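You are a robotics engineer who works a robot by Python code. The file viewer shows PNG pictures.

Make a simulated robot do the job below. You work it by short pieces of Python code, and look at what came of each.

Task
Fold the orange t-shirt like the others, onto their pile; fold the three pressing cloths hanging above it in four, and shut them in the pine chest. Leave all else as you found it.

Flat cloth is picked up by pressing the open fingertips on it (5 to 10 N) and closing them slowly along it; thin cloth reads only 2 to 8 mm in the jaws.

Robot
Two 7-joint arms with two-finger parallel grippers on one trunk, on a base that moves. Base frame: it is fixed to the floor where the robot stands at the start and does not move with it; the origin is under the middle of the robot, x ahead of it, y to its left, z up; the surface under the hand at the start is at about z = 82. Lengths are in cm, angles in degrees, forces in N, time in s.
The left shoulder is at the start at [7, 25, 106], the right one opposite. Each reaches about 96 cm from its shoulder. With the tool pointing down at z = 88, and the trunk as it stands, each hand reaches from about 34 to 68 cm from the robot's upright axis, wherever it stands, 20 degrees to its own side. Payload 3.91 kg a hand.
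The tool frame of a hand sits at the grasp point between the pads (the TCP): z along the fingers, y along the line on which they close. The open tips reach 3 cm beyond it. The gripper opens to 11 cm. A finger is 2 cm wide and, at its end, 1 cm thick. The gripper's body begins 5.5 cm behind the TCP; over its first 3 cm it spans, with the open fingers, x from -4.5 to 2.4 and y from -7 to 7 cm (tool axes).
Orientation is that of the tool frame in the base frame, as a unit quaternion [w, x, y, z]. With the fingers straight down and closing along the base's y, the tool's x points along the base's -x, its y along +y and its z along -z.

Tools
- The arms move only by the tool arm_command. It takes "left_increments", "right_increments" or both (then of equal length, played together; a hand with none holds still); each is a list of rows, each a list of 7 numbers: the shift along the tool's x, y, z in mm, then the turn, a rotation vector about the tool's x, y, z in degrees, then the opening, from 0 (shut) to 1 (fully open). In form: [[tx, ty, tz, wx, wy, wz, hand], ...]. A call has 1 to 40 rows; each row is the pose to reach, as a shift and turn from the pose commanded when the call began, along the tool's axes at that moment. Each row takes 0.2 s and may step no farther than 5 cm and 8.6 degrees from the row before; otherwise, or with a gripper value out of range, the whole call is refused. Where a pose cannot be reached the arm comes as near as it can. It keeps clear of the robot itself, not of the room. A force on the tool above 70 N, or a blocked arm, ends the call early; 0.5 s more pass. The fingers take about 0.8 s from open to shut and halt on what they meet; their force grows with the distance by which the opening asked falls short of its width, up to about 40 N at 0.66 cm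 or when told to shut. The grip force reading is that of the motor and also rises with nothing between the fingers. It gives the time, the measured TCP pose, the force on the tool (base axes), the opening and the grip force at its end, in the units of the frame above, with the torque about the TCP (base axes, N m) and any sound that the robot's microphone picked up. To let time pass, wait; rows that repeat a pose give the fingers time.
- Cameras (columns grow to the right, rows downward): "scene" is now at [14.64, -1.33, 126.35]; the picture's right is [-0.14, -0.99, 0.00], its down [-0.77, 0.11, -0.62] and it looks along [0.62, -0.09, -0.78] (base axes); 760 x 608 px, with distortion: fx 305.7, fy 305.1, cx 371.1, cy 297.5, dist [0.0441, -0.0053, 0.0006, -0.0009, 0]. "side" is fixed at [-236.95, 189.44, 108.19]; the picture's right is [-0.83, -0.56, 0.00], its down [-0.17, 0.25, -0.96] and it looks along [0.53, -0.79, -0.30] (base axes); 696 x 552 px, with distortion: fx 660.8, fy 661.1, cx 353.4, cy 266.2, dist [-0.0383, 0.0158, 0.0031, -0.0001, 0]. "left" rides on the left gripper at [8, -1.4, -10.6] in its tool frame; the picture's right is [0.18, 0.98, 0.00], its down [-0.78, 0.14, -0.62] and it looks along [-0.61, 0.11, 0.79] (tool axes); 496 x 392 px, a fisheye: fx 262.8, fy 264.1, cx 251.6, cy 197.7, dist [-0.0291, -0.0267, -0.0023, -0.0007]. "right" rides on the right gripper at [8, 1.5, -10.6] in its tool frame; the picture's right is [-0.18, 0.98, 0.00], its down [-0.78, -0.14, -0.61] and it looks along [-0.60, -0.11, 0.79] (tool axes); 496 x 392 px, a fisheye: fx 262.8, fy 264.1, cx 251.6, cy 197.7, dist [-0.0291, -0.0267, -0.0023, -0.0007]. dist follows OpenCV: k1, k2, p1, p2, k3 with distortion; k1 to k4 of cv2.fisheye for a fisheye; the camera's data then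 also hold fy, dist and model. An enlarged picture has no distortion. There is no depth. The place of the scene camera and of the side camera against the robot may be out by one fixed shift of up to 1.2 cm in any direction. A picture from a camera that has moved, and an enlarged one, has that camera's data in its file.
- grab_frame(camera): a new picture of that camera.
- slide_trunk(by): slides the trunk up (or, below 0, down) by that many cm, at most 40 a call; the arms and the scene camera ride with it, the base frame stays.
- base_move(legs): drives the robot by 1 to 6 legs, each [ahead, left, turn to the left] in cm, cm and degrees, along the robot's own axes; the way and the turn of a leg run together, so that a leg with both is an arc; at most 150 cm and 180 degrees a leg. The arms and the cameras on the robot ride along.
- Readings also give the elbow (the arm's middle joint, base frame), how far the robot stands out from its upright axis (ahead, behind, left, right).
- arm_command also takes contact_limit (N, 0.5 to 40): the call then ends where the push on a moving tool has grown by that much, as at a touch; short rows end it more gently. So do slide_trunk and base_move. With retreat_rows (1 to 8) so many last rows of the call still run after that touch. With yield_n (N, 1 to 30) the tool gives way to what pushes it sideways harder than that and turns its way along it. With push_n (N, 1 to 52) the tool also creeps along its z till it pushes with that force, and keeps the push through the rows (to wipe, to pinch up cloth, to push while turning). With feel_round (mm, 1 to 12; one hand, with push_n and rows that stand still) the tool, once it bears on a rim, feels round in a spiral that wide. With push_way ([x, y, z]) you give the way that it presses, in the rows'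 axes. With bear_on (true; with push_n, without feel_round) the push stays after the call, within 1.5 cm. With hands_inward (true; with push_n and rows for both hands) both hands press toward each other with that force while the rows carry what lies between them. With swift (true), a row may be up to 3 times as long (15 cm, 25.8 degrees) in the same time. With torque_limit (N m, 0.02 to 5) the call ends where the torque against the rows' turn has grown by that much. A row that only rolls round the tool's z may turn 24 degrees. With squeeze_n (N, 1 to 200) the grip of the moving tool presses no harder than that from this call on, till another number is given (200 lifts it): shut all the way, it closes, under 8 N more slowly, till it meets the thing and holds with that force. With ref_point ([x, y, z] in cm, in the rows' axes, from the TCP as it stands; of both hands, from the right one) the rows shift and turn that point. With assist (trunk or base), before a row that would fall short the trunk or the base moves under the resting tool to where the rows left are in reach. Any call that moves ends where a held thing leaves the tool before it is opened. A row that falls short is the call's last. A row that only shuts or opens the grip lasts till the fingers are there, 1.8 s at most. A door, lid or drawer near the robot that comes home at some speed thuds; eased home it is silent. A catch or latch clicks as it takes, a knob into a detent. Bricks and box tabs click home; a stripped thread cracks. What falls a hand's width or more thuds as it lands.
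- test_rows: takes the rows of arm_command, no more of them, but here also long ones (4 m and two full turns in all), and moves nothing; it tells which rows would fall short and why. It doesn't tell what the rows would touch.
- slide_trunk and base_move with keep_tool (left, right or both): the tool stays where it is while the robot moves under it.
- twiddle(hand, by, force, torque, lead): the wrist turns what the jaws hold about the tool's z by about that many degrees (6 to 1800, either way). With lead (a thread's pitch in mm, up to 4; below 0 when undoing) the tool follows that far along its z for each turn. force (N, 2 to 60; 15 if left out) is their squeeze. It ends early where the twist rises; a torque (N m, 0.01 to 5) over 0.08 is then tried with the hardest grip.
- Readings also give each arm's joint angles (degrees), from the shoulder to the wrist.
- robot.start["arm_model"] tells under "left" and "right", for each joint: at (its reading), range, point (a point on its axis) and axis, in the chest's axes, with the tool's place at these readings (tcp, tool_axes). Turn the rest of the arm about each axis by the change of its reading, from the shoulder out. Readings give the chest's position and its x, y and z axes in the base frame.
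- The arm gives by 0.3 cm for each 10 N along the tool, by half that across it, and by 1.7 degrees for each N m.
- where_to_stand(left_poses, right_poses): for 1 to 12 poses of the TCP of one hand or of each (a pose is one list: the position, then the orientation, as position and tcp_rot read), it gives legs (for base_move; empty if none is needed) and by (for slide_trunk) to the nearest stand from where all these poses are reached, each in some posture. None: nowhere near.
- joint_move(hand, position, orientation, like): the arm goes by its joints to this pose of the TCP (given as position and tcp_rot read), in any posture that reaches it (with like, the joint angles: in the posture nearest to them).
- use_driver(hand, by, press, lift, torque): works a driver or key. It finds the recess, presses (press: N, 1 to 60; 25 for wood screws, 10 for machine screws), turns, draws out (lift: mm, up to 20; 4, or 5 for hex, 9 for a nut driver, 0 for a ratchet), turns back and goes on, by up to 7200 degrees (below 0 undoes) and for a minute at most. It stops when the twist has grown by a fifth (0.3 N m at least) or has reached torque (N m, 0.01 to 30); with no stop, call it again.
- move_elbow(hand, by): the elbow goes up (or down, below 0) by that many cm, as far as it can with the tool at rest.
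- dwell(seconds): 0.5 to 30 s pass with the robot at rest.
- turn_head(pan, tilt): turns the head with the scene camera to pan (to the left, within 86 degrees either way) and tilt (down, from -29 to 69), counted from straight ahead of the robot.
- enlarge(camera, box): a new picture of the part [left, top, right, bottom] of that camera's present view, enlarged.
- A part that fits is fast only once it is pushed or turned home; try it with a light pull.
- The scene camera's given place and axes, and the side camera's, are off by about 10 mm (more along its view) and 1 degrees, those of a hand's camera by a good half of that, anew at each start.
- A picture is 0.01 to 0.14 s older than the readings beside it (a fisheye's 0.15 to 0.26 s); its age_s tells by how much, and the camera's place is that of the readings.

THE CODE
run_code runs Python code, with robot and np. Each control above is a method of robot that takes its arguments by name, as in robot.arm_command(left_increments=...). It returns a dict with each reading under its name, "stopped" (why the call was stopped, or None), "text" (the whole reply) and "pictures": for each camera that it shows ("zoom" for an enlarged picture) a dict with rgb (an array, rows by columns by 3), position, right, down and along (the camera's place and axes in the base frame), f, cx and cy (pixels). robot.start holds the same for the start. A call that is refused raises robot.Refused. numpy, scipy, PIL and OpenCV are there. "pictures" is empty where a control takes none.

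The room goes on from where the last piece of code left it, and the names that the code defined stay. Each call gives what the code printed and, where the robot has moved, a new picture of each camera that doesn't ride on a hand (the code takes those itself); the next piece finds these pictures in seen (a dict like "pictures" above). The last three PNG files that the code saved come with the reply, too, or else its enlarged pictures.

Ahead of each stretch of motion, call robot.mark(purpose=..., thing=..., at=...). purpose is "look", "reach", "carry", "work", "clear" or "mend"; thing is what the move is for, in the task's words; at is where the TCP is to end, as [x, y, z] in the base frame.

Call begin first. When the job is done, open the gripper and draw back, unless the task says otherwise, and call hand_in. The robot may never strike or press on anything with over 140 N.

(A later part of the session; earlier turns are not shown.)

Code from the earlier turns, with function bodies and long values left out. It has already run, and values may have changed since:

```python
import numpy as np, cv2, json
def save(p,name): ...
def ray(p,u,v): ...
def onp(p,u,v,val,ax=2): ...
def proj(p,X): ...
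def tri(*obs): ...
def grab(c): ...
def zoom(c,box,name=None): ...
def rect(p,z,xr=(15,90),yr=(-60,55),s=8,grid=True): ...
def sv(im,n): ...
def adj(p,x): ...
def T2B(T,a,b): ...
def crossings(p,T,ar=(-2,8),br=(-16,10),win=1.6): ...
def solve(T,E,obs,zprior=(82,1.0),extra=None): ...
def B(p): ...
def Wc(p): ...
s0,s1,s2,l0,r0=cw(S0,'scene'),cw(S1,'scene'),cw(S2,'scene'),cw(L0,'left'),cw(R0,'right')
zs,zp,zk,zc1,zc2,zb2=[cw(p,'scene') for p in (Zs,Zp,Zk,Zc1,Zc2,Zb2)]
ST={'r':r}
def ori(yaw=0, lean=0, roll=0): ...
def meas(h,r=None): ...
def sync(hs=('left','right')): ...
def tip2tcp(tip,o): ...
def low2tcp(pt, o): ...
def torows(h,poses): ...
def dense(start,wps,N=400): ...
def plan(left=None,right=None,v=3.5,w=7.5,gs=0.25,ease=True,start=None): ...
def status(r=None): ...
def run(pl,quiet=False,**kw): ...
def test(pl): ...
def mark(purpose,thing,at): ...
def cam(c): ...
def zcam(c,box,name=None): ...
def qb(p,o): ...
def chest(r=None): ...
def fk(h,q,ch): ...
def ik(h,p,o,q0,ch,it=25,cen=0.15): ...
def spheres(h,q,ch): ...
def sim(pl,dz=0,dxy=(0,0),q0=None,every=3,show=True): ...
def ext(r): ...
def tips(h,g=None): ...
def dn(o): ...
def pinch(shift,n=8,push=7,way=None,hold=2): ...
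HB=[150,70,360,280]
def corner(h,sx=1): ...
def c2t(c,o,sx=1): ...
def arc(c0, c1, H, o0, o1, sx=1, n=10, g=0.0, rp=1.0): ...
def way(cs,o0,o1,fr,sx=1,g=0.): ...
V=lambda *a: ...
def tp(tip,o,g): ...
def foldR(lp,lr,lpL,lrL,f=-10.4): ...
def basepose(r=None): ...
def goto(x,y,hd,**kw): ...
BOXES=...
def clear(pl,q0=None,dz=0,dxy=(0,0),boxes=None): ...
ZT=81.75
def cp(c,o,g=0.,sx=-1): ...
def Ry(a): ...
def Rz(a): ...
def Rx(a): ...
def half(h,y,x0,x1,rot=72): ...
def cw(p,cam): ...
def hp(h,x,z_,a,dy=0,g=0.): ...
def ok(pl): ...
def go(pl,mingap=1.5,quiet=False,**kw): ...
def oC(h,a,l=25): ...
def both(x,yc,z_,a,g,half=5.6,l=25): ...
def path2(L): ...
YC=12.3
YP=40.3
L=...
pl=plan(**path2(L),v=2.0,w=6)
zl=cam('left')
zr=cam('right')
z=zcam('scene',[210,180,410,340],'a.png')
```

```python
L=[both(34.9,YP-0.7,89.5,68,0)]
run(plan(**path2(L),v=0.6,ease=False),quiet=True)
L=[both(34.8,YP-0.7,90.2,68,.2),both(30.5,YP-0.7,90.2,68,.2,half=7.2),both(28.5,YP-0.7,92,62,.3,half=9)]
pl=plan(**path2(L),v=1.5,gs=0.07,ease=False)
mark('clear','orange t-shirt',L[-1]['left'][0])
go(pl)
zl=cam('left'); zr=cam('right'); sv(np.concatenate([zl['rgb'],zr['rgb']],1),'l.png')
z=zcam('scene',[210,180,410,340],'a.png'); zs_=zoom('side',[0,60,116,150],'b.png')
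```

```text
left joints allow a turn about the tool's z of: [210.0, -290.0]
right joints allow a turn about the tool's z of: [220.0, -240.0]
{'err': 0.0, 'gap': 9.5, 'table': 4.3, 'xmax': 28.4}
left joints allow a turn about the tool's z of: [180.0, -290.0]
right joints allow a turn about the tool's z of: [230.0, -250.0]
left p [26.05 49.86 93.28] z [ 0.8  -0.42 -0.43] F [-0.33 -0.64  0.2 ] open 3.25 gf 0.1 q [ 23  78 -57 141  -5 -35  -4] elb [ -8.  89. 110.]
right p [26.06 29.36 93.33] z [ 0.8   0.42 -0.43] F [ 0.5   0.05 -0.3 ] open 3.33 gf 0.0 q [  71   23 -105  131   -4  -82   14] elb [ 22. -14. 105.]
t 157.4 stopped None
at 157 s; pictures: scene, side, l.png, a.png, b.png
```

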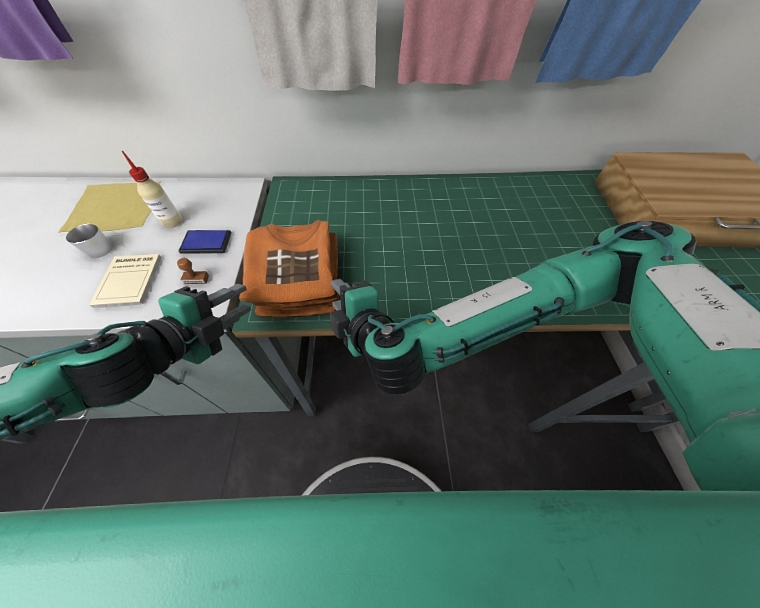

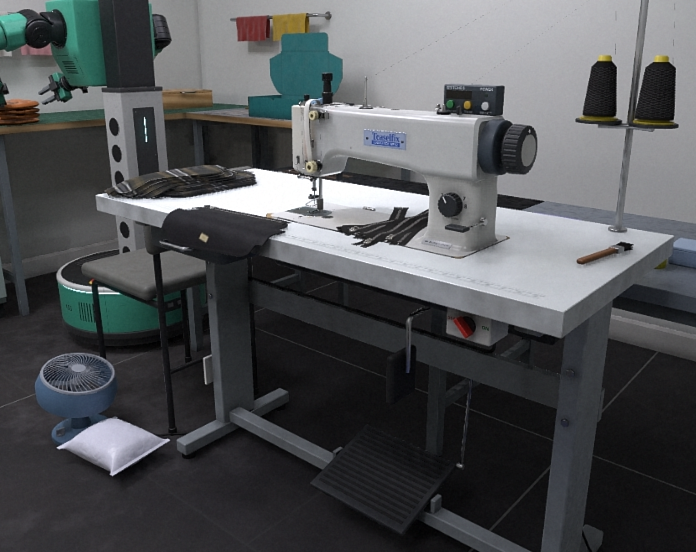

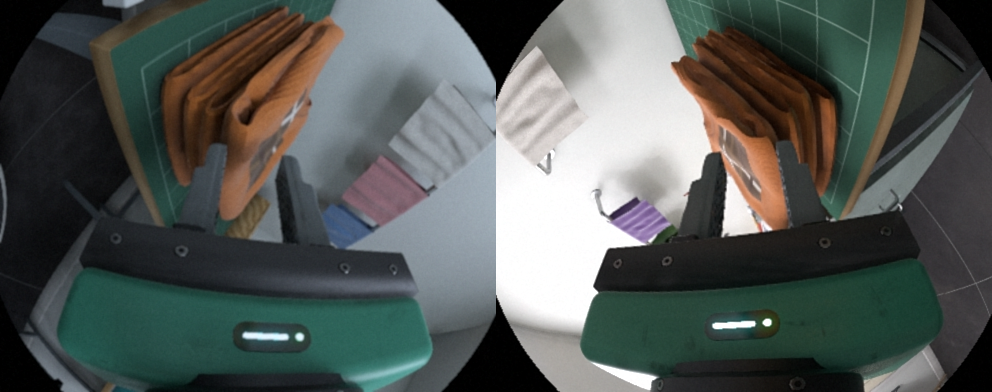

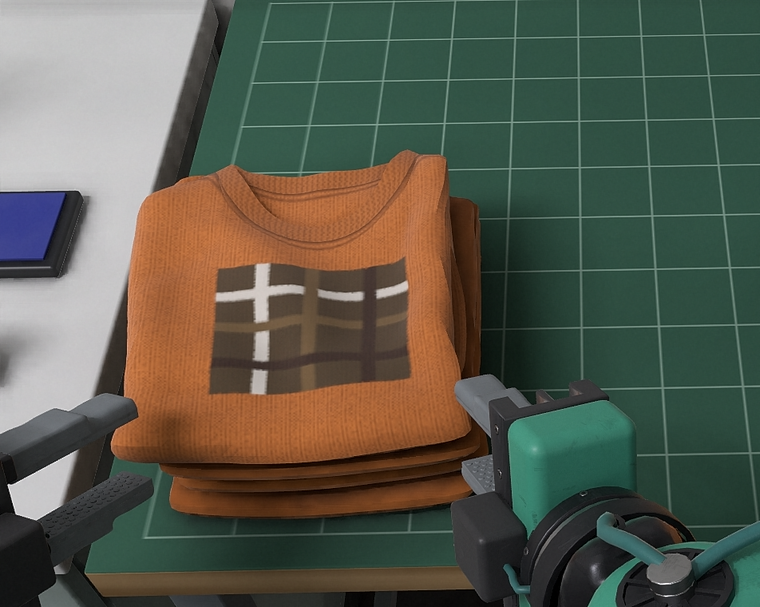

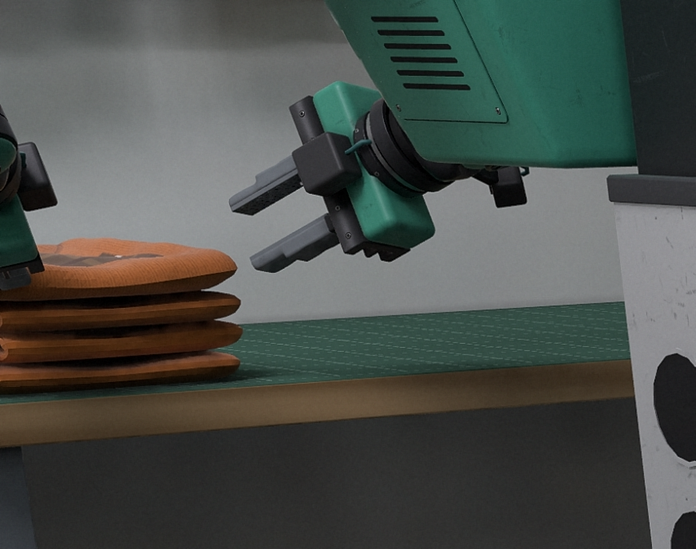

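```python
print('now  bottom FL',onp(z,171,500,ZT+.8),'front mid',onp(z,320,519,ZT+.5),'FR',onp(z,462,499,ZT+.5),'top BR',onp(z,476,201,86.5))
zp2=dict(zp); zp2['position']=zp['position']+[0,0,0.45]
print('start FL',onp(zp2,86,528,ZT+.8),'front mid',onp(zp2,280,549,ZT+.5),'FR',onp(zp2,475,524,ZT+.5),'top BR',onp(zp2,582,128,86.9))
print('shirt',onp(z,112,450,89),onp(z,470,432,89),onp(z,235,167,89.5),onp(z,408,151,89.5))
sv(np.concatenate([rect(zp2,ZT+.6,xr=(24,60),yr=(26,56),s=16),rect(z,ZT+.6,xr=(24,60),yr=(26,56),s=16)],1),'a.png')
sv(np.concatenate([rect(zp2,86.9,xr=(24,60),yr=(26,56),s=16),rect(z,89.5,xr=(24,60),yr=(26,56),s=16)],1),'b.png')
```

```text
now  bottom FL [29.69 49.32 82.55] front mid [28.41 40.72 82.25] FR [29.56 32.7  82.25] top BR [49.43 32.33 86.5 ]
start FL [33.17 48.94 82.55] front mid [31.87 40.08 82.25] FR [32.56 31.89 82.25] top BR [52.13 31.19 86.9 ]
shirt [28.78 50.21 89.  ] [29.49 31.56 89.  ] [49.63 46.99 89.5 ] [50.83 36.36 89.5 ]
at 157 s; pictures: a.png, b.png
```

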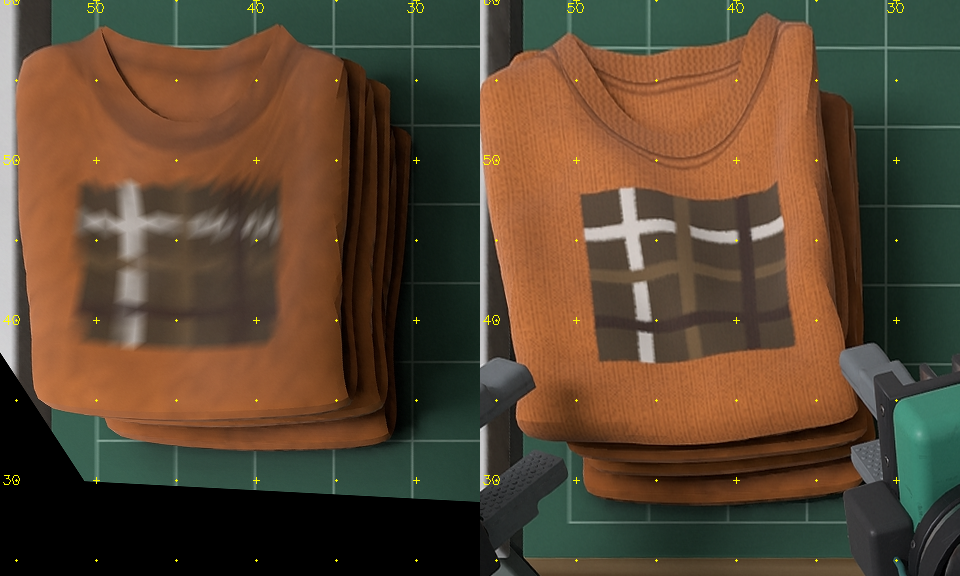

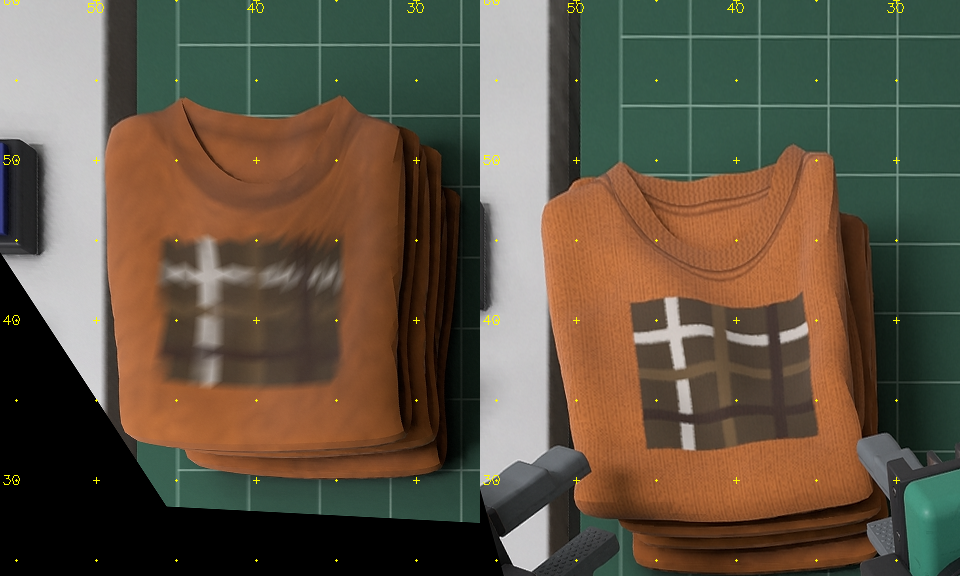

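```python
L=[both(26,40.2,89,60,.0,half=7),both(26,40.4,84.6,54,0,half=5.6)]
pl=plan(**path2(L),v=2.5); clear(pl)
mark('mend','pile of t-shirts',both(31.5,40.1,84.6,54,0)['left'][0])
go(pl,quiet=True)
L=[{'left':tp([31.7,45.6,84.6],oC('left',54),0),'right':tp([31.2,34.4,84.6],oC('right',54),0)}]
go(plan(**path2(L),v=0.8))
z=zcam('scene',[210,180,410,340],'a.png')
```

```text
{('left', 'pile'): (5.6, 'row', 5, 'sph', 20), ('left', 'table'): (2.1, 'row', 5, 'sph', 20), ('right', 'pile'): (5.6, 'row', 5, 'sph', 20), ('right', 'table'): (2.1, 'row', 5, 'sph', 20)}
{'err': 0.0, 'gap': 9.5, 'table': 1.8, 'xmax': 27.8}
left joints allow a turn about the tool's z of: [200.0, -280.0]
right joints allow a turn about the tool's z of: [220.0, -250.0]
{'err': 0.0, 'gap': 9.5, 'table': 1.8, 'xmax': 21.6}
left joints allow a turn about the tool's z of: [210.0, -280.0]
right joints allow a turn about the tool's z of: [210.0, -240.0]
left p [29.48 46.88 86.18] z [ 0.73 -0.42 -0.53] F [-1.08 -0.22 -0.1 ] open 0.0 gf 30.5 q [ 30  67 -64 131   6 -37 -14] elb [ -3.  86. 103.]
right p [28.95 33.1  86.24] z [ 0.73  0.42 -0.53] F [ 0.21 -0.08 -0.1 ] open 0.0 gf 28.5 q [  67   18 -105  118    1  -73   16] elb [ 22. -11. 102.]
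t 161.4 stopped None
at 162 s; pictures: scene, side, a.png
```

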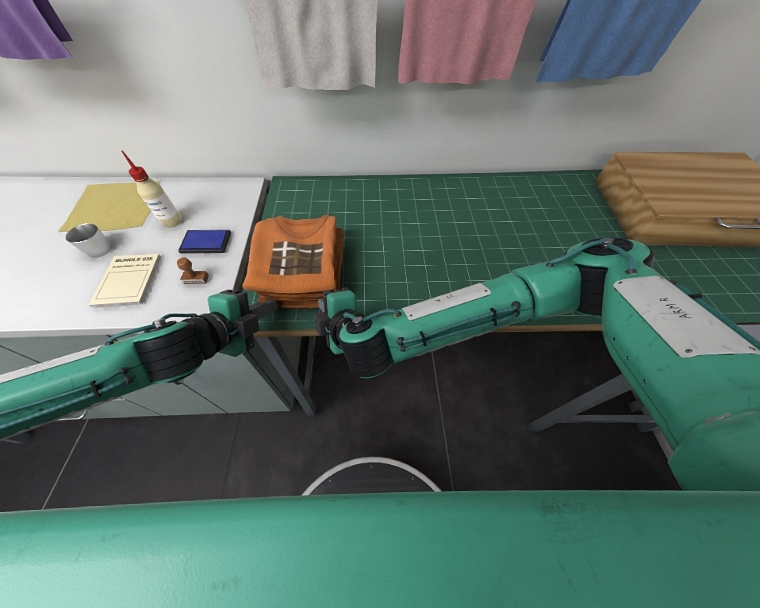

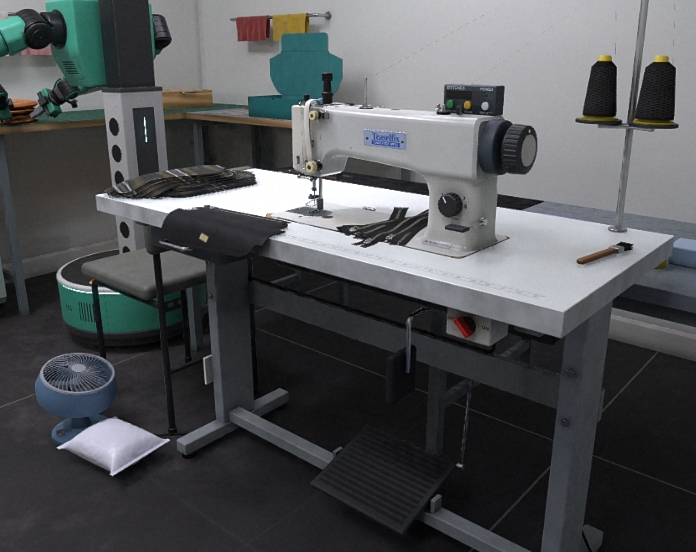

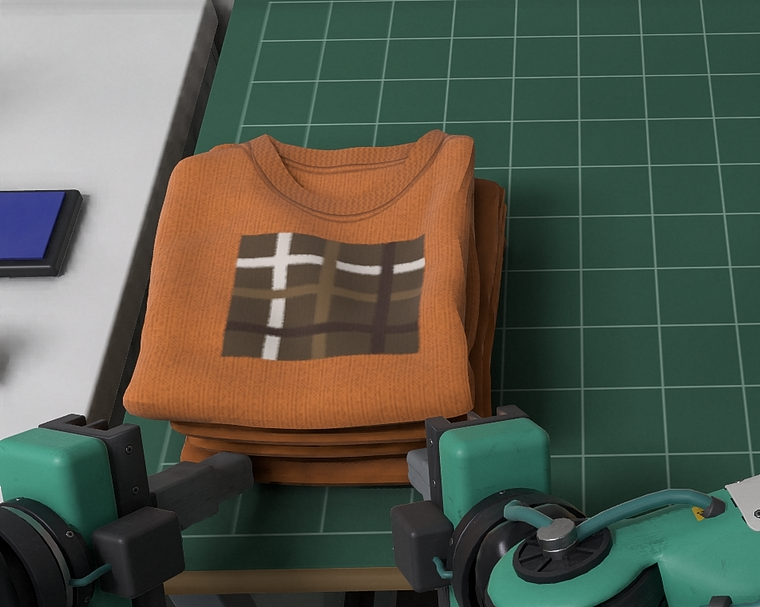

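```python
print('front mid',onp(z,330,486,ZT+.5))
L=[both(28,40,85.2,54,.1,half=6.5),{'left':tp([29,50,92],oC('left',60),.25),'right':tp([29,26,92],oC('right',60),.25)}]
pl=plan(**path2(L),v=2.5)
mark('clear','pile of t-shirts',L[-1]['left'][0])
go(pl,quiet=True)
mark('look','pressing cloths',L[-1]['left'][0])
ext(robot.turn_head(pan=-8,tilt=25))
s3=cam('scene')
zw=zcam('scene',[220,170,410,322],'a.png'); zk2=zcam('scene',[370,170,640,386],'b.png')
l3=cam('left'); r3=cam('right')
zlw=zcam('left',[310,40,496,226]); zrw=zcam('right',[0,0,186,186]); sv(np.concatenate([zlw['rgb'],zrw['rgb']],1),'l.png')
```

```text
front mid [30.58 40.37 82.25]
{'err': 0.0, 'gap': 9.5, 'table': 1.8, 'xmax': 22.2}
left joints allow a turn about the tool's z of: [180.0, -290.0]
right joints allow a turn about the tool's z of: [250.0, -240.0]
trunk travel left (down, up): [-61.9, 32.1]
robot x, y, heading: [-17.18, 27.03, -6.2]
chest position: [-16.76, 26.99, 118.32]
head pan, tilt: [-7.9, 25.0]
at 165 s; pictures: scene, side, a.png, b.png, l.png
```

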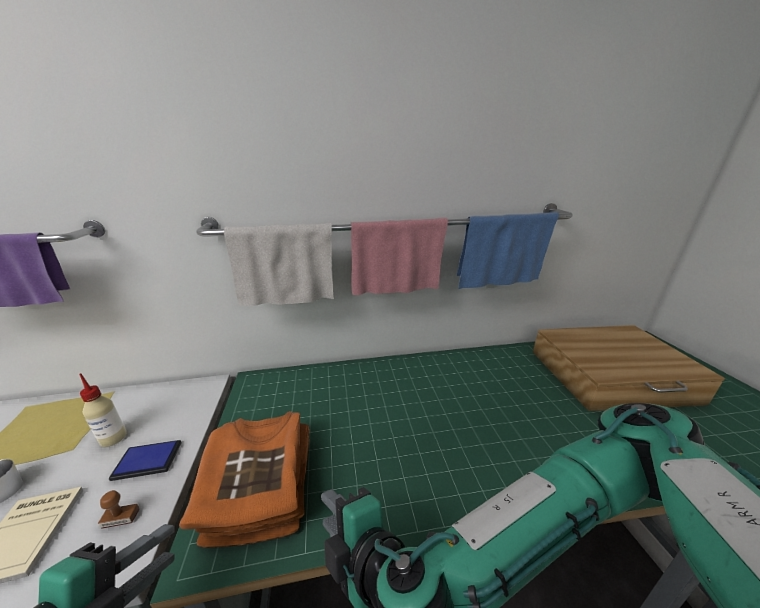

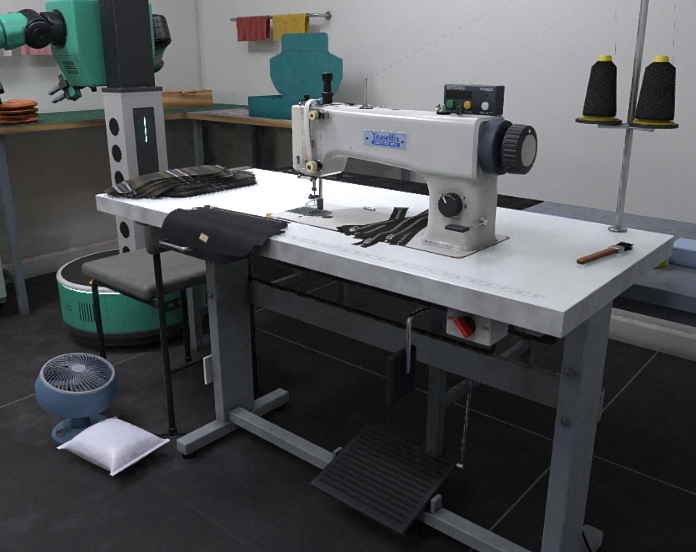

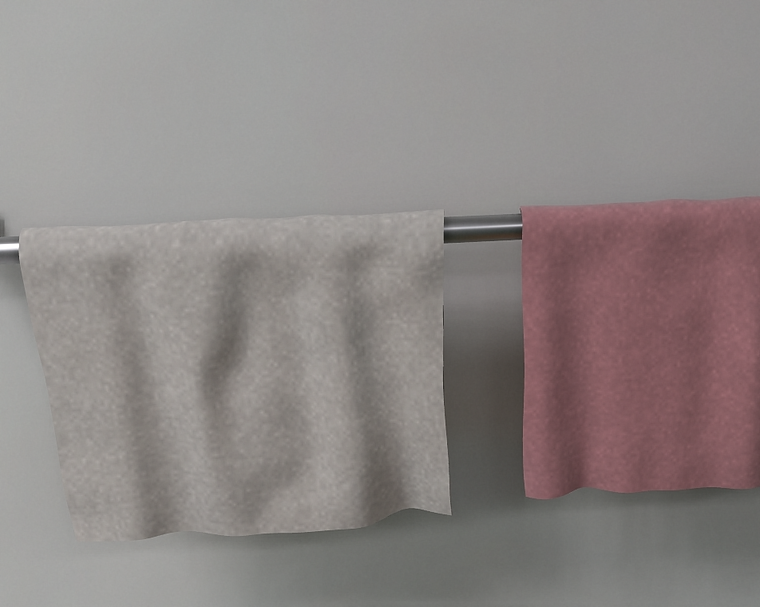

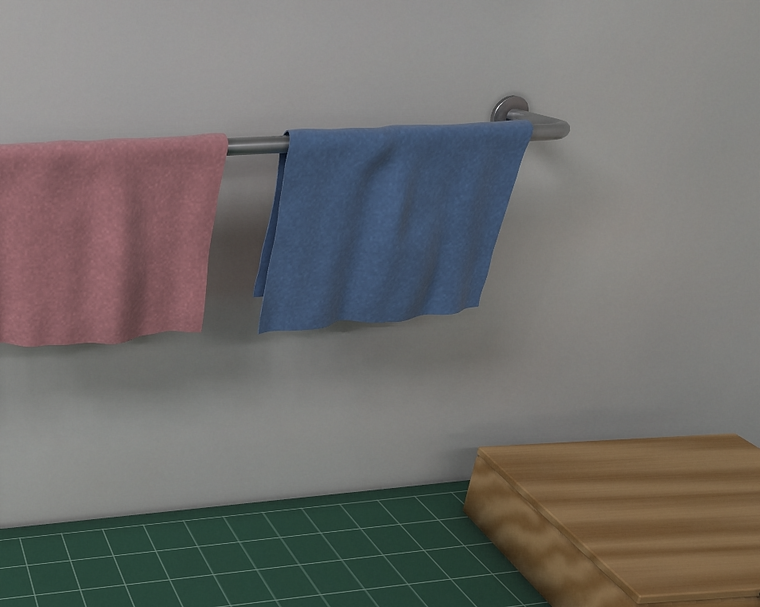

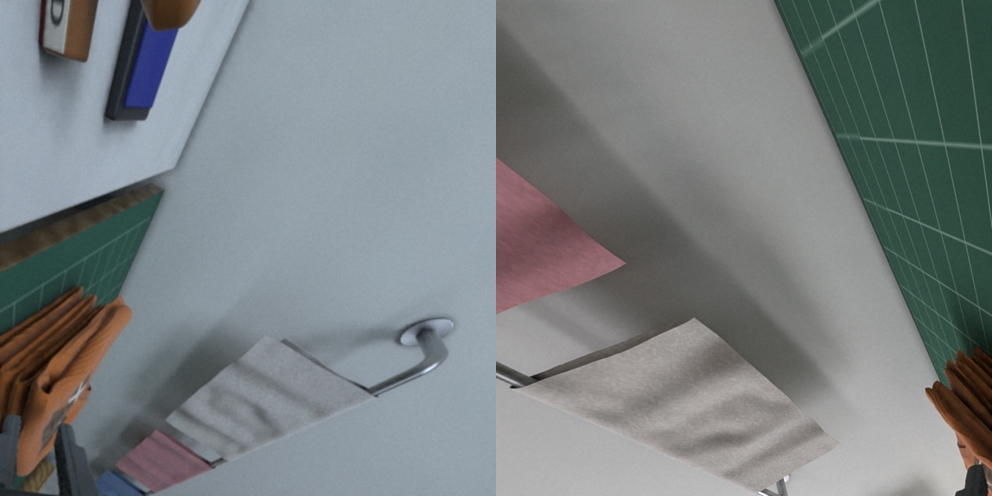

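```python
def up45(p):
    q=dict(p); q['position']=p['position']+[0,0,0.45]; return q
s0u,s1u,s2u,zku,zc1u,zc2u,zb2u=[up45(p) for p in (s0,s1,s2,zk,zc1,zc2,zb2)]
print('white front BR',tri((zw,451,516),(zc1u,456,393),(zrw,694-496,318)))
print('white back BR',tri((zc1u,463,345),(zrw,683-496,321)))
print('white front BL',tri((zw,78,540),(zlw,266,336),(zrw,838-496,442)))
print('white back BL (on x=73)',onp(zlw,283,338,73,0))
print('white TR',tri((zw,444,210),(zc1u,451,115)),'TL',tri((zw,22,228),(zc1u,108,118)))
print('pink BL',tri((zw,525,497),(zc1u,527,383),(zrw,626-496,263)))
print('pink BR',tri((zk2,202,332),(zc2u,74,418),(zb2u,81,584)),'back',tri((zc2u,79,390),(zb2u,74,542)))
print('pink TL',tri((zw,521,206),(zc1u,519,114)),'TR',tri((zk2,225,133),(zc2u,103,138)))
print('blue BL',tri((zk2,259,333),(zc2u,165,430),(zb2u,217,570)),'back',tri((zk2,253,297),(zc2u,160,377),(zb2u,186,497)))
print('blue BR',onp(zk2,479,306,70.5,0),'TL',tri((zk2,289,130),(zc2u,201,136)),'TR',tri((zk2,532,122),(zc2u,619,137)))
print('rail',tri((zk2,226,146),(zc2u,103,156)))
print('lid FL',tri((zku,289,341),(zk2,636,598)),'BL',tri((zku,57,138),(zk2,481,448)))
for nm,a in [('FR',(686,181)),('FL',(289,341)),('BL',(57,138))]: print(nm,onp(zku,*a,90.0))
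print('BR',onp(zk2,738,435,90.0),'bottom FL',onp(zku,277,459,ZT),'FR',onp(zku,645,295,ZT),'BL',onp(zk2,464,512,ZT))
print('handle',tri((zku,490,298),(s0u,703,275)),tri((zku,457,279),(s0u,696,267)),onp(zku,581,263,89.2),onp(zku,556,241,89.2))
```

```text
white front BR (array([ 70.33,  22.37, 109.09]), [0.09, 0.18, 0.23])
white back BR (array([ 74.07,  22.9 , 111.36]), [0.21, 0.21])
white front BL (array([ 72.33,  46.58, 109.18]), [0.7, 0.62, 0.62])
white back BL (on x=73) [ 73.    47.65 111.78]
white TR (array([ 71.5 ,  21.54, 128.86]), [0.02, 0.02]) TL (array([ 70.76,  45.52, 128.97]), [0.08, 0.08])
pink BL (array([ 71.18,  17.35, 109.64]), [0.07, 0.17, 0.22])
pink BR (array([ 69.83,  -6.26, 110.18]), [0.02, 0.07, 0.05]) back (array([ 71.72,  -6.76, 111.5 ]), [0.03, 0.03])
pink TL (array([ 71.5 ,  16.89, 128.89]), [0.02, 0.02]) TR (array([ 71.71,  -7.49, 128.86]), [0.02, 0.02])
blue BL (array([ 70.19, -12.37, 109.34]), [0.05, 0.05, 0.08]) back (array([ 72.47, -12.37, 112.33]), [0.02, 0.02, 0.01])
blue BR [ 70.5  -36.18 110.41] TL (array([ 71.45, -13.48, 128.95]), [0.01, 0.01]) TR (array([ 71.7 , -38.12, 128.66]), [0.01, 0.01])
rail (array([ 71.15,  -7.47, 127.8 ]), [0.04, 0.04])
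lid FL (array([ 49.42, -42.52,  89.23]), [0.03, 0.03]) BL (array([ 72.72, -42.56,  91.41]), [0.03, 0.03])
FR [ 46.29 -74.06  90.  ]
FL [ 48.69 -41.8   90.  ]
BL [ 74.98 -43.99  90.  ]
BR [ 72.11 -76.4   90.  ] bottom FL [ 48.13 -41.43  81.75] FR [ 45.67 -72.84  81.75] BL [ 73.54 -43.23  81.75]
handle (array([ 46.22, -55.35,  88.74]), [0.15, 0.15]) (array([ 45.85, -51.56,  91.61]), [0.12, 0.12]) [ 44.89 -61.92  89.2 ] [ 47.31 -62.65  89.2 ]
at 165 s; pictures: none, as the robot has not moved
```

```python
BOXES['pile']=(V(30.5,30.5,80),V(53.5,51,91)); BOXES['oil']=(V(55,68,80),V(66,80,100))
def cl(x,yc,z_,a,g,half=10.2,l=20): return both(x,yc,z_,a,g,half=half,l=l)
c0,_=chest(); b0=basepose()
def simat(L,base,dz=0,q0=None,every=4,hd=0):
    global chest
    old=chest; A=Rz(hd).as_matrix(); cc=V(base[0],base[1],c0[2]+dz)+A@V(0.5,0,0)
    chest=lambda r=None:(cc,A)
    try:
        pl=plan(**path2(L[1:]),start=L[0]); q0=q0 or {'left':[40,50,-95,120,-30,-62,5],'right':[40,50,-95,120,-30,-62,5]}
        q=sim(pl,q0=q0,every=every); clear(pl,q0=q0)
    finally: chest=old
    return q
for base,yc in [((-10,33),34.5)]:
    L=[cl(42,yc,97,65,.25),cl(58,yc,100,115,.25),cl(69.5,yc,106.5,152,.25),cl(71.3,yc,111,152,.25),cl(60,yc,113,120,0),cl(46,yc,119,85,0),cl(37,yc,122,65,0),cl(40,yc,118,58,0),cl(58,yc,99,40,0),cl(41,yc,84,55,0)]
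    simat(L,base)
```

```text
0 err 0.0 gap 18.4 tab 11.7 xhi 38 [ 57  53 -83 139  -4 -66  -4] [ 56  48 -83 138  -4 -70  -5]
4 err 0.0 gap 18.4 tab 8.0 xhi 23 [ 48  48 -79 121 -43 -52   7] [ 49  44 -80 120 -42 -54   4]
8 err 0.0 gap 18.4 tab 2.7 xhi 22 [ 48  37 -75  92 -91 -51  37] [ 49  34 -76  92 -89 -52  34]
12 err 0.0 gap 18.4 tab 2.5 xhi 33 [  61   22  -81   56 -113  -72   60] [  61   19  -82   55 -112  -72   58]
16 err 0.0 gap 18.4 tab 11.5 xhi 60 [ 57  37 -72  93 -87 -47  36] [ 57  33 -73  92 -86 -47  32]
20 err 0.0 gap 18.4 tab 15.4 xhi 47 [ 61  49 -70 129 -24 -54  -8] [ 60  44 -69 128 -24 -56 -11]
24 err 3.4 gap 20.0 tab 24.7 xhi 38 [ 81  50 -63 143  30 -81 -14] [ 79  43 -61 143  27 -87 -15]
28 err 0.0 gap 18.4 tab 28.2 xhi 39 [ 86  50 -65 140  54 -80 -12] [ 85  44 -65 139  51 -85 -10]
32 err 0.0 gap 18.4 tab 24.2 xhi 51 [ 79  48 -72 122  52 -68 -22] [ 78  43 -72 121  49 -71 -20]
36 err 0.0 gap 18.4 tab 14.9 xhi 57 [ 70  44 -77 111  45 -57 -25] [ 69  41 -77 110  43 -60 -23]
40 err 0.0 gap 18.4 tab 4.5 xhi 26 [ 51  49 -79 125  12 -56 -11] [ 52  45 -80 124  11 -60 -10]
43 err 0.0 gap 18.4 tab 1.2 xhi 19 [ 41  51 -80 131  -4 -59  -6] [ 42  46 -81 130  -4 -63  -6]
{'err': 4.4, 'gap': 18.4, 'table': 1.2, 'xmax': 64.2}
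{('left', 'pile'): (-3.8, 'row', 7, 'sph', 14), ('left', 'table'): (1.1, 'row', 43, 'sph', 17), ('left', 'oil'): (4.7, 'row', 13, 'sph', 10), ('left', 'wall'): (5.6, 'row', 13, 'sph', 17), ('right', 'pile'): (5.2, 'row', 38, 'sph', 20), ('right', 'table'): (1.1, 'row', 43, 'sph', 16), ('right', 'wall'): (5.6, 'row', 13, 'sph', 16)}
at 165 s; pictures: none, as the robot has not moved
```

```python
print('oil',onp(s3,108,438,ZT),'top',onp(s3,82,375,97))
def cl(x,yc,z_,a,g,half=10.2,l=30): return both(x,yc,z_,a,g,half=half,l=l)
BOXES['oil']=(V(55,66,80),V(67,77,99))
yc=34.5
L=[cl(42,yc,101,80,.4),cl(58,yc,104,115,.4),cl(68,yc,107.5,135,.4),cl(71.3,yc,111,135,.4),cl(60,yc,116,110,0),cl(46,yc,124,75,0),cl(34,yc,129,55,0)]
simat(L,(-15,31))
yc=-8
L=[cl(34,yc,129,55,0),cl(34,yc,120,52,0),cl(54,yc,99,35,0),cl(37,yc,83.3,45,0)]
simat(L,(-15,-6))
```

```text
oil [59.92 78.27 81.75] top [65.17 81.46 97.  ]
0 err 0.0 gap 18.9 tab 12.8 xhi 37 [ 59  60 -83 131 -20 -41   4] [ 59  49 -83 130 -17 -50  -2]
4 err 0.0 gap 18.9 tab 9.6 xhi 20 [ 47  47 -66 105 -70 -27  28] [ 50  39 -70 104 -61 -32  17]
8 err 0.0 gap 18.9 tab 7.4 xhi 30 [  60   32  -75   68 -115  -47   68] [  61   25  -76   67 -111  -45   61]
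12 err 0.0 gap 18.9 tab 13.0 xhi 63 [ 62  38 -69  85 -94 -27  54] [ 60  30 -66  84 -87 -25  41]
16 err 0.0 gap 18.9 tab 24.5 xhi 50 [ 83  54 -84 117 -11 -32   2] [ 79  45 -80 116  -8 -40  -5]
20 err 0.0 gap 18.9 tab 30.9 xhi 39 [112  60 -91 131  50 -45 -17] [102  49 -81 129  44 -57 -13]
24 err 0.0 gap 18.9 tab 31.9 xhi 32 [122  61 -82 134  84 -60 -21] [114  48 -73 133  76 -69 -11]
{'err': 0.0, 'gap': 18.9, 'table': 7.4, 'xmax': 68.6}
{('left', 'pile'): (0.7, 'row', 8, 'sph', 14), ('left', 'oil'): (2.7, 'row', 10, 'sph', 12), ('left', 'table'): (7.3, 'row', 8, 'sph', 14), ('left', 'wall'): (7.5, 'row', 10, 'sph', 20), ('right', 'table'): (7.3, 'row', 8, 'sph', 14), ('right', 'wall'): (7.5, 'row', 10, 'sph', 20)}
0 err 0.0 gap 18.9 tab 30.9 xhi 32 [102  48 -61 134  74 -76 -14] [103  56 -62 135  79 -71 -20]
4 err 0.0 gap 18.9 tab 29.8 xhi 36 [ 91  51 -70 136  64 -68 -13] [ 91  59 -70 137  68 -63 -19]
8 err 0.0 gap 18.9 tab 26.5 xhi 47 [ 83  47 -76 119  63 -58 -25] [ 83  53 -75 119  67 -55 -30]
12 err 0.0 gap 18.9 tab 17.7 xhi 55 [ 75  42 -79 103  66 -50 -35] [ 75  46 -79 103  70 -48 -40]
16 err 0.0 gap 18.9 tab 6.7 xhi 32 [ 60  46 -80 115  37 -45 -21] [ 59  52 -80 116  41 -41 -26]
20 err 0.0 gap 18.9 tab 2.0 xhi 16 [ 45  50 -79 126  16 -48 -13] [ 44  56 -77 127  19 -42 -15]
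{'err': 0.0, 'gap': 18.9, 'table': 2.0, 'xmax': 55.2}
{('left', 'table'): (0.9, 'row', 20, 'sph', 20), ('left', 'pile'): (6.9, 'row', 17, 'sph', 10), ('right', 'chest'): (7.6, 'row', 15, 'sph', 18), ('right', 'table'): (0.9, 'row', 20, 'sph', 20)}
at 165 s; pictures: none, as the robot has not moved
```

```python
BOXES['oil']=(V(55,73,80),V(68,85,99))
yc=34.5
L=[{'left':tp([30,49,96],oC('left',66,27),.3),'right':tp([30,24,96],oC('right',66,27),.3)},cl(37,29.5,102,80,.4)]
mark('reach','white pressing cloth',cl(71.3,yc,111,135,.4)['left'][0])
go(plan(**path2(L)),quiet=True)
goto(-15,31,0)
L=[cl(57,yc,105.5,108,.4),cl(67.5,yc,106.6,133,.4)]
pl=plan(**path2(L)); clear(pl); go(pl)
zl=cam('left'); zr=cam('right'); sv(np.concatenate([zl['rgb'],zr['rgb']],1),'l.png')
z=zcam('scene',[220,180,440,356],'a.png')
```

```text
{'err': 0.0, 'gap': 18.9, 'table': 8.8, 'xmax': 31.4}
left joints allow a turn about the tool's z of: [210.0, -250.0]
right joints allow a turn about the tool's z of: [270.0, -220.0]
trunk travel left (down, up): [-61.9, 32.1]
robot x, y, heading: [-11.68, 32.38, -6.0]
chest position: [-11.22, 32.29, 118.34]
head pan, tilt: [-7.9, 25.0]
base W [-15.03  30.97   0.06]
{('left', 'pile'): (-0.6, 'row', 9, 'sph', 9), ('left', 'table'): (0.5, 'row', 8, 'sph', 7), ('right', 'table'): (6.8, 'row', 9, 'sph', 14)}
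{'err': 0.0, 'gap': 18.9, 'table': -3.9, 'xmax': 54.2}
left joints allow a turn about the tool's z of: [130.0, -280.0]
right joints allow a turn about the tool's z of: [110.0, -230.0]
left p [ 65.63  46.11 104.77] z [ 0.63 -0.5   0.59] F [-0.36 -0.44  0.5 ] open 4.35 gf 0.1 q [ 35   1  -2  68 -47  40 -50] elb [17. 56. 87.]
right p [ 65.59  22.74 104.8 ] z [0.63 0.5  0.59] F [ 2.42 -0.04 -0.7 ] open 4.49 gf 0.0 q [ 73  26 -98  68 -93 -57  58] elb [ 27. -10. 107.]
t 172.2 stopped None
at 172 s; pictures: scene, side, l.png, a.png
```

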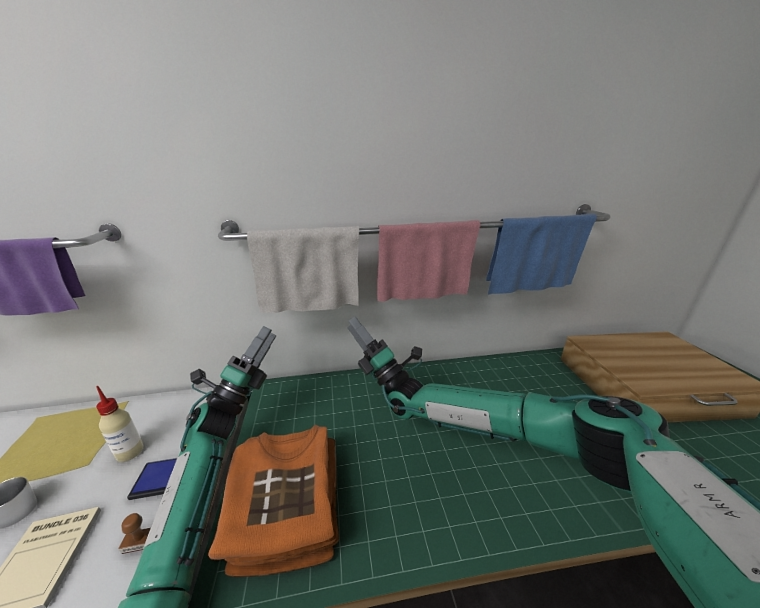

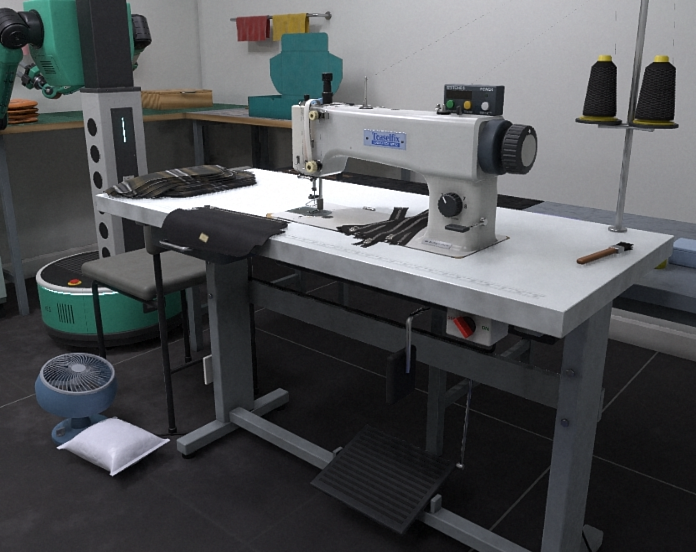

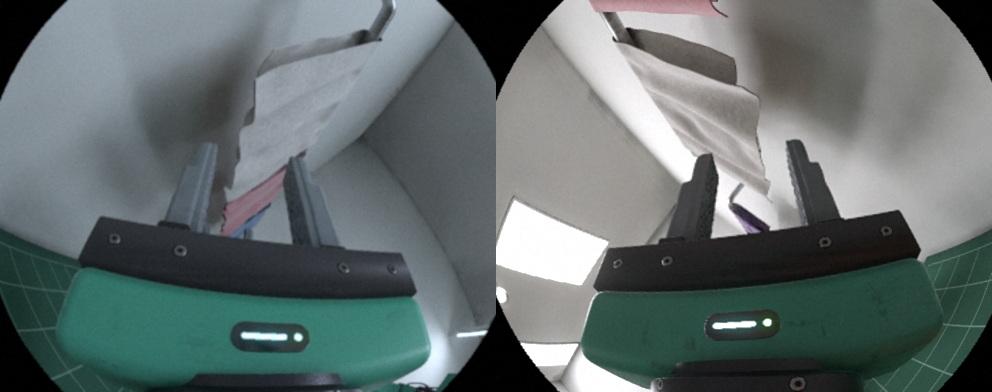

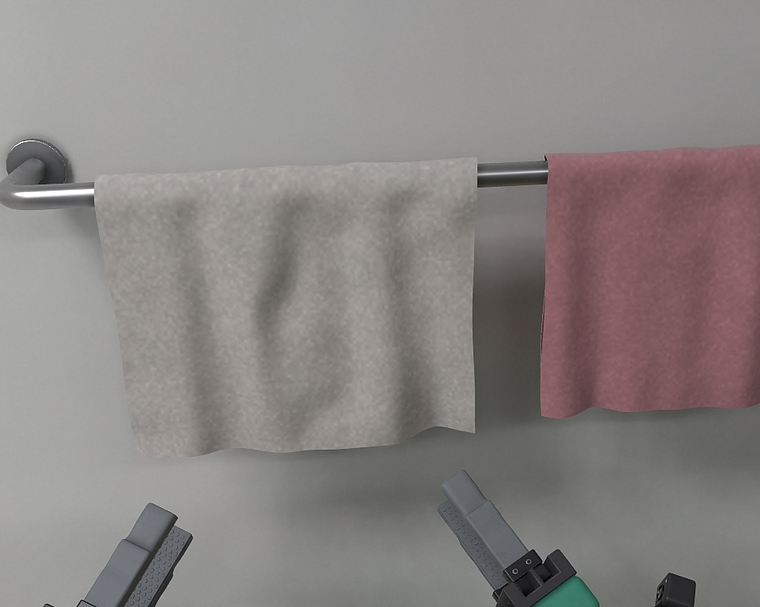

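```python
s4=cam('scene')
sv(np.concatenate([rect(s3,ZT+4,xr=(20,70),yr=(25,80),s=9),rect(s4,ZT+4,xr=(20,70),yr=(25,80),s=9)],1),'a.png')
print('stamp knob',onp(s3,110,499,86),onp(s4,131,523,86),'base',onp(s3,118,524,ZT))
zl2=zcam('left',[190,10,390,210],'b.png'); zr2=zcam('right',[110,10,310,210],'c.png')
print('BL',tri((zl,256,78),(z,138,456)),'BR',tri((zr,757-496,96),(z,475,433)))
print('backs',tri((zr,735-496,58),(zc1u,463,345)))
```

```text
stamp knob [40.66 65.93 86.  ] [40.48 65.85 86.  ] base [38.58 64.82 81.75]
BL (array([ 71.53,  46.72, 109.11]), [0.39, 0.39]) BR (array([ 71.1 ,  22.48, 108.5 ]), [0.21, 0.21])
backs (array([ 73.19,  22.5 , 111.9 ]), [0.28, 0.28])
at 172 s; pictures: a.png, b.png, c.png
```

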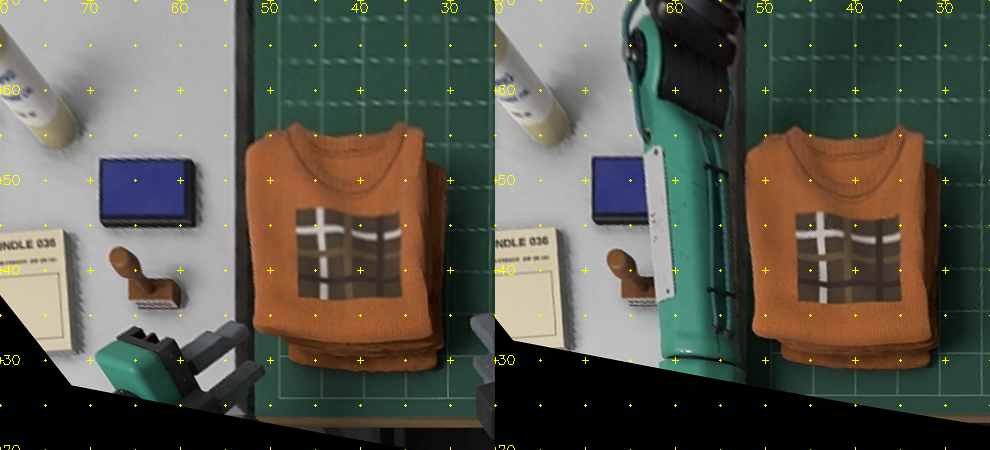

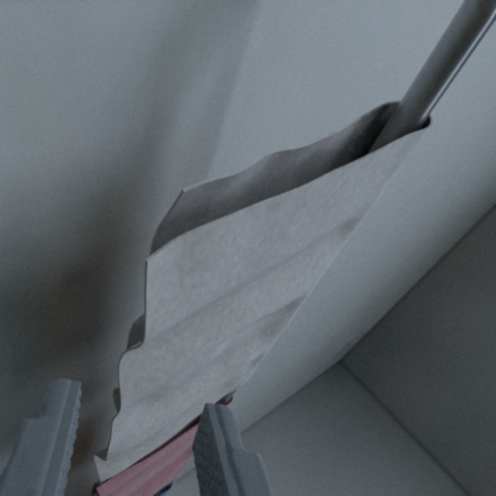

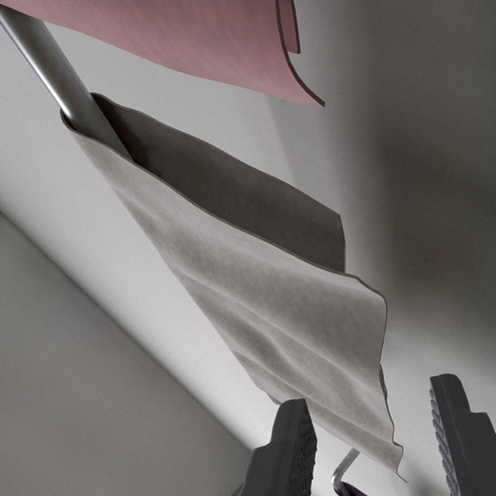

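```python
BOXES['stamp']=(V(36.5,61.5,80),V(41,67.5,88))
def clr(pl,boxes=None):
    import io,contextlib
    b=io.StringIO()
    with contextlib.redirect_stdout(b): clear(pl,boxes=boxes)
    return eval(b.getvalue())
def go(pl,mingap=1.5,quiet=False,minclr=0.3,skip=(),**kw):
    ok(pl)
    import io,contextlib
    b=io.StringIO()
    with contextlib.redirect_stdout(b): sim(pl,show=False)
    w=eval(b.getvalue()); c=clr(pl); print('gap',w['gap'],{k:v[0::2] for k,v in c.items() if v[0]<4})
    if w['gap']<mingap: raise Exception('arms near')
    for k,v in c.items():
        if v[0]<minclr and k[1] not in skip and not (v[4]>=19 and k[1] in('table',)): raise Exception(f'near {k} {v}')
    return run(pl,quiet=quiet,**kw)
_run=run
def run(pl,quiet=False,**kw):
    import io,contextlib
    b=io.StringIO()
    with contextlib.redirect_stdout(b): r=_run(pl,quiet=quiet,**kw)
    t='\n'.join(l for l in b.getvalue().split('\n') if l and 'joints allow' not in l)
    if t: print(t)
    return r
tl,tr=V(71.3,44.4,110.9),V(72.0,24.7,110.7)
def two(tl,tr,a,g,l=30): return {'left':tp(tl,oC('left',a,l),g),'right':tp(tr,oC('right',a,l),g)}
L=[two(tl+[-1,0.3,-2],tr+[-1,-0.3,-2],135,.4),two(tl,tr,135,.4)]
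mark('reach','white pressing cloth',L[-1]['left'][0])
go(plan(**path2(L),v=1.5),skip=('pile',),quiet=True)
zl2=zcam('left',HB); zr2=zcam('right',HB)
run(plan(**path2([two(tl,tr,135,0),two(tl+[0,0,0.01],tr+[0,0,0.01],135,0)]),gs=0.14,ease=False))
zl=zcam('left',HB); zr=zcam('right',HB)
sv(np.concatenate([np.concatenate([zl2['rgb'],zr2['rgb']],1),np.concatenate([zl['rgb'],zr['rgb']],1)],0),'l.png')
z=zcam('scene',[220,200,420,360],'a.png')
```

```text
gap 18.2 {('left', 'pile'): (-0.0, 0, 11), ('left', 'table'): (1.1, 0, 7), ('left', 'stamp'): (0.3, 0, 10)}
left p [ 69.53  45.82 109.05] z [ 0.61 -0.5   0.61] F [-0.14 -0.62  0.2 ] open 0.2 gf 39.4 q [ 44   0  -2  60 -46  42 -52] elb [21. 56. 91.]
right p [ 70.28  23.14 108.87] z [0.61 0.5  0.61] F [ 2.53 -0.13 -0.7 ] open 0.17 gf 39.9 q [ 76  21 -98  57 -96 -56  65] elb [ 29.  -6. 109.]
t 180.3 stopped None
at 181 s; pictures: scene, side, l.png, a.png
```

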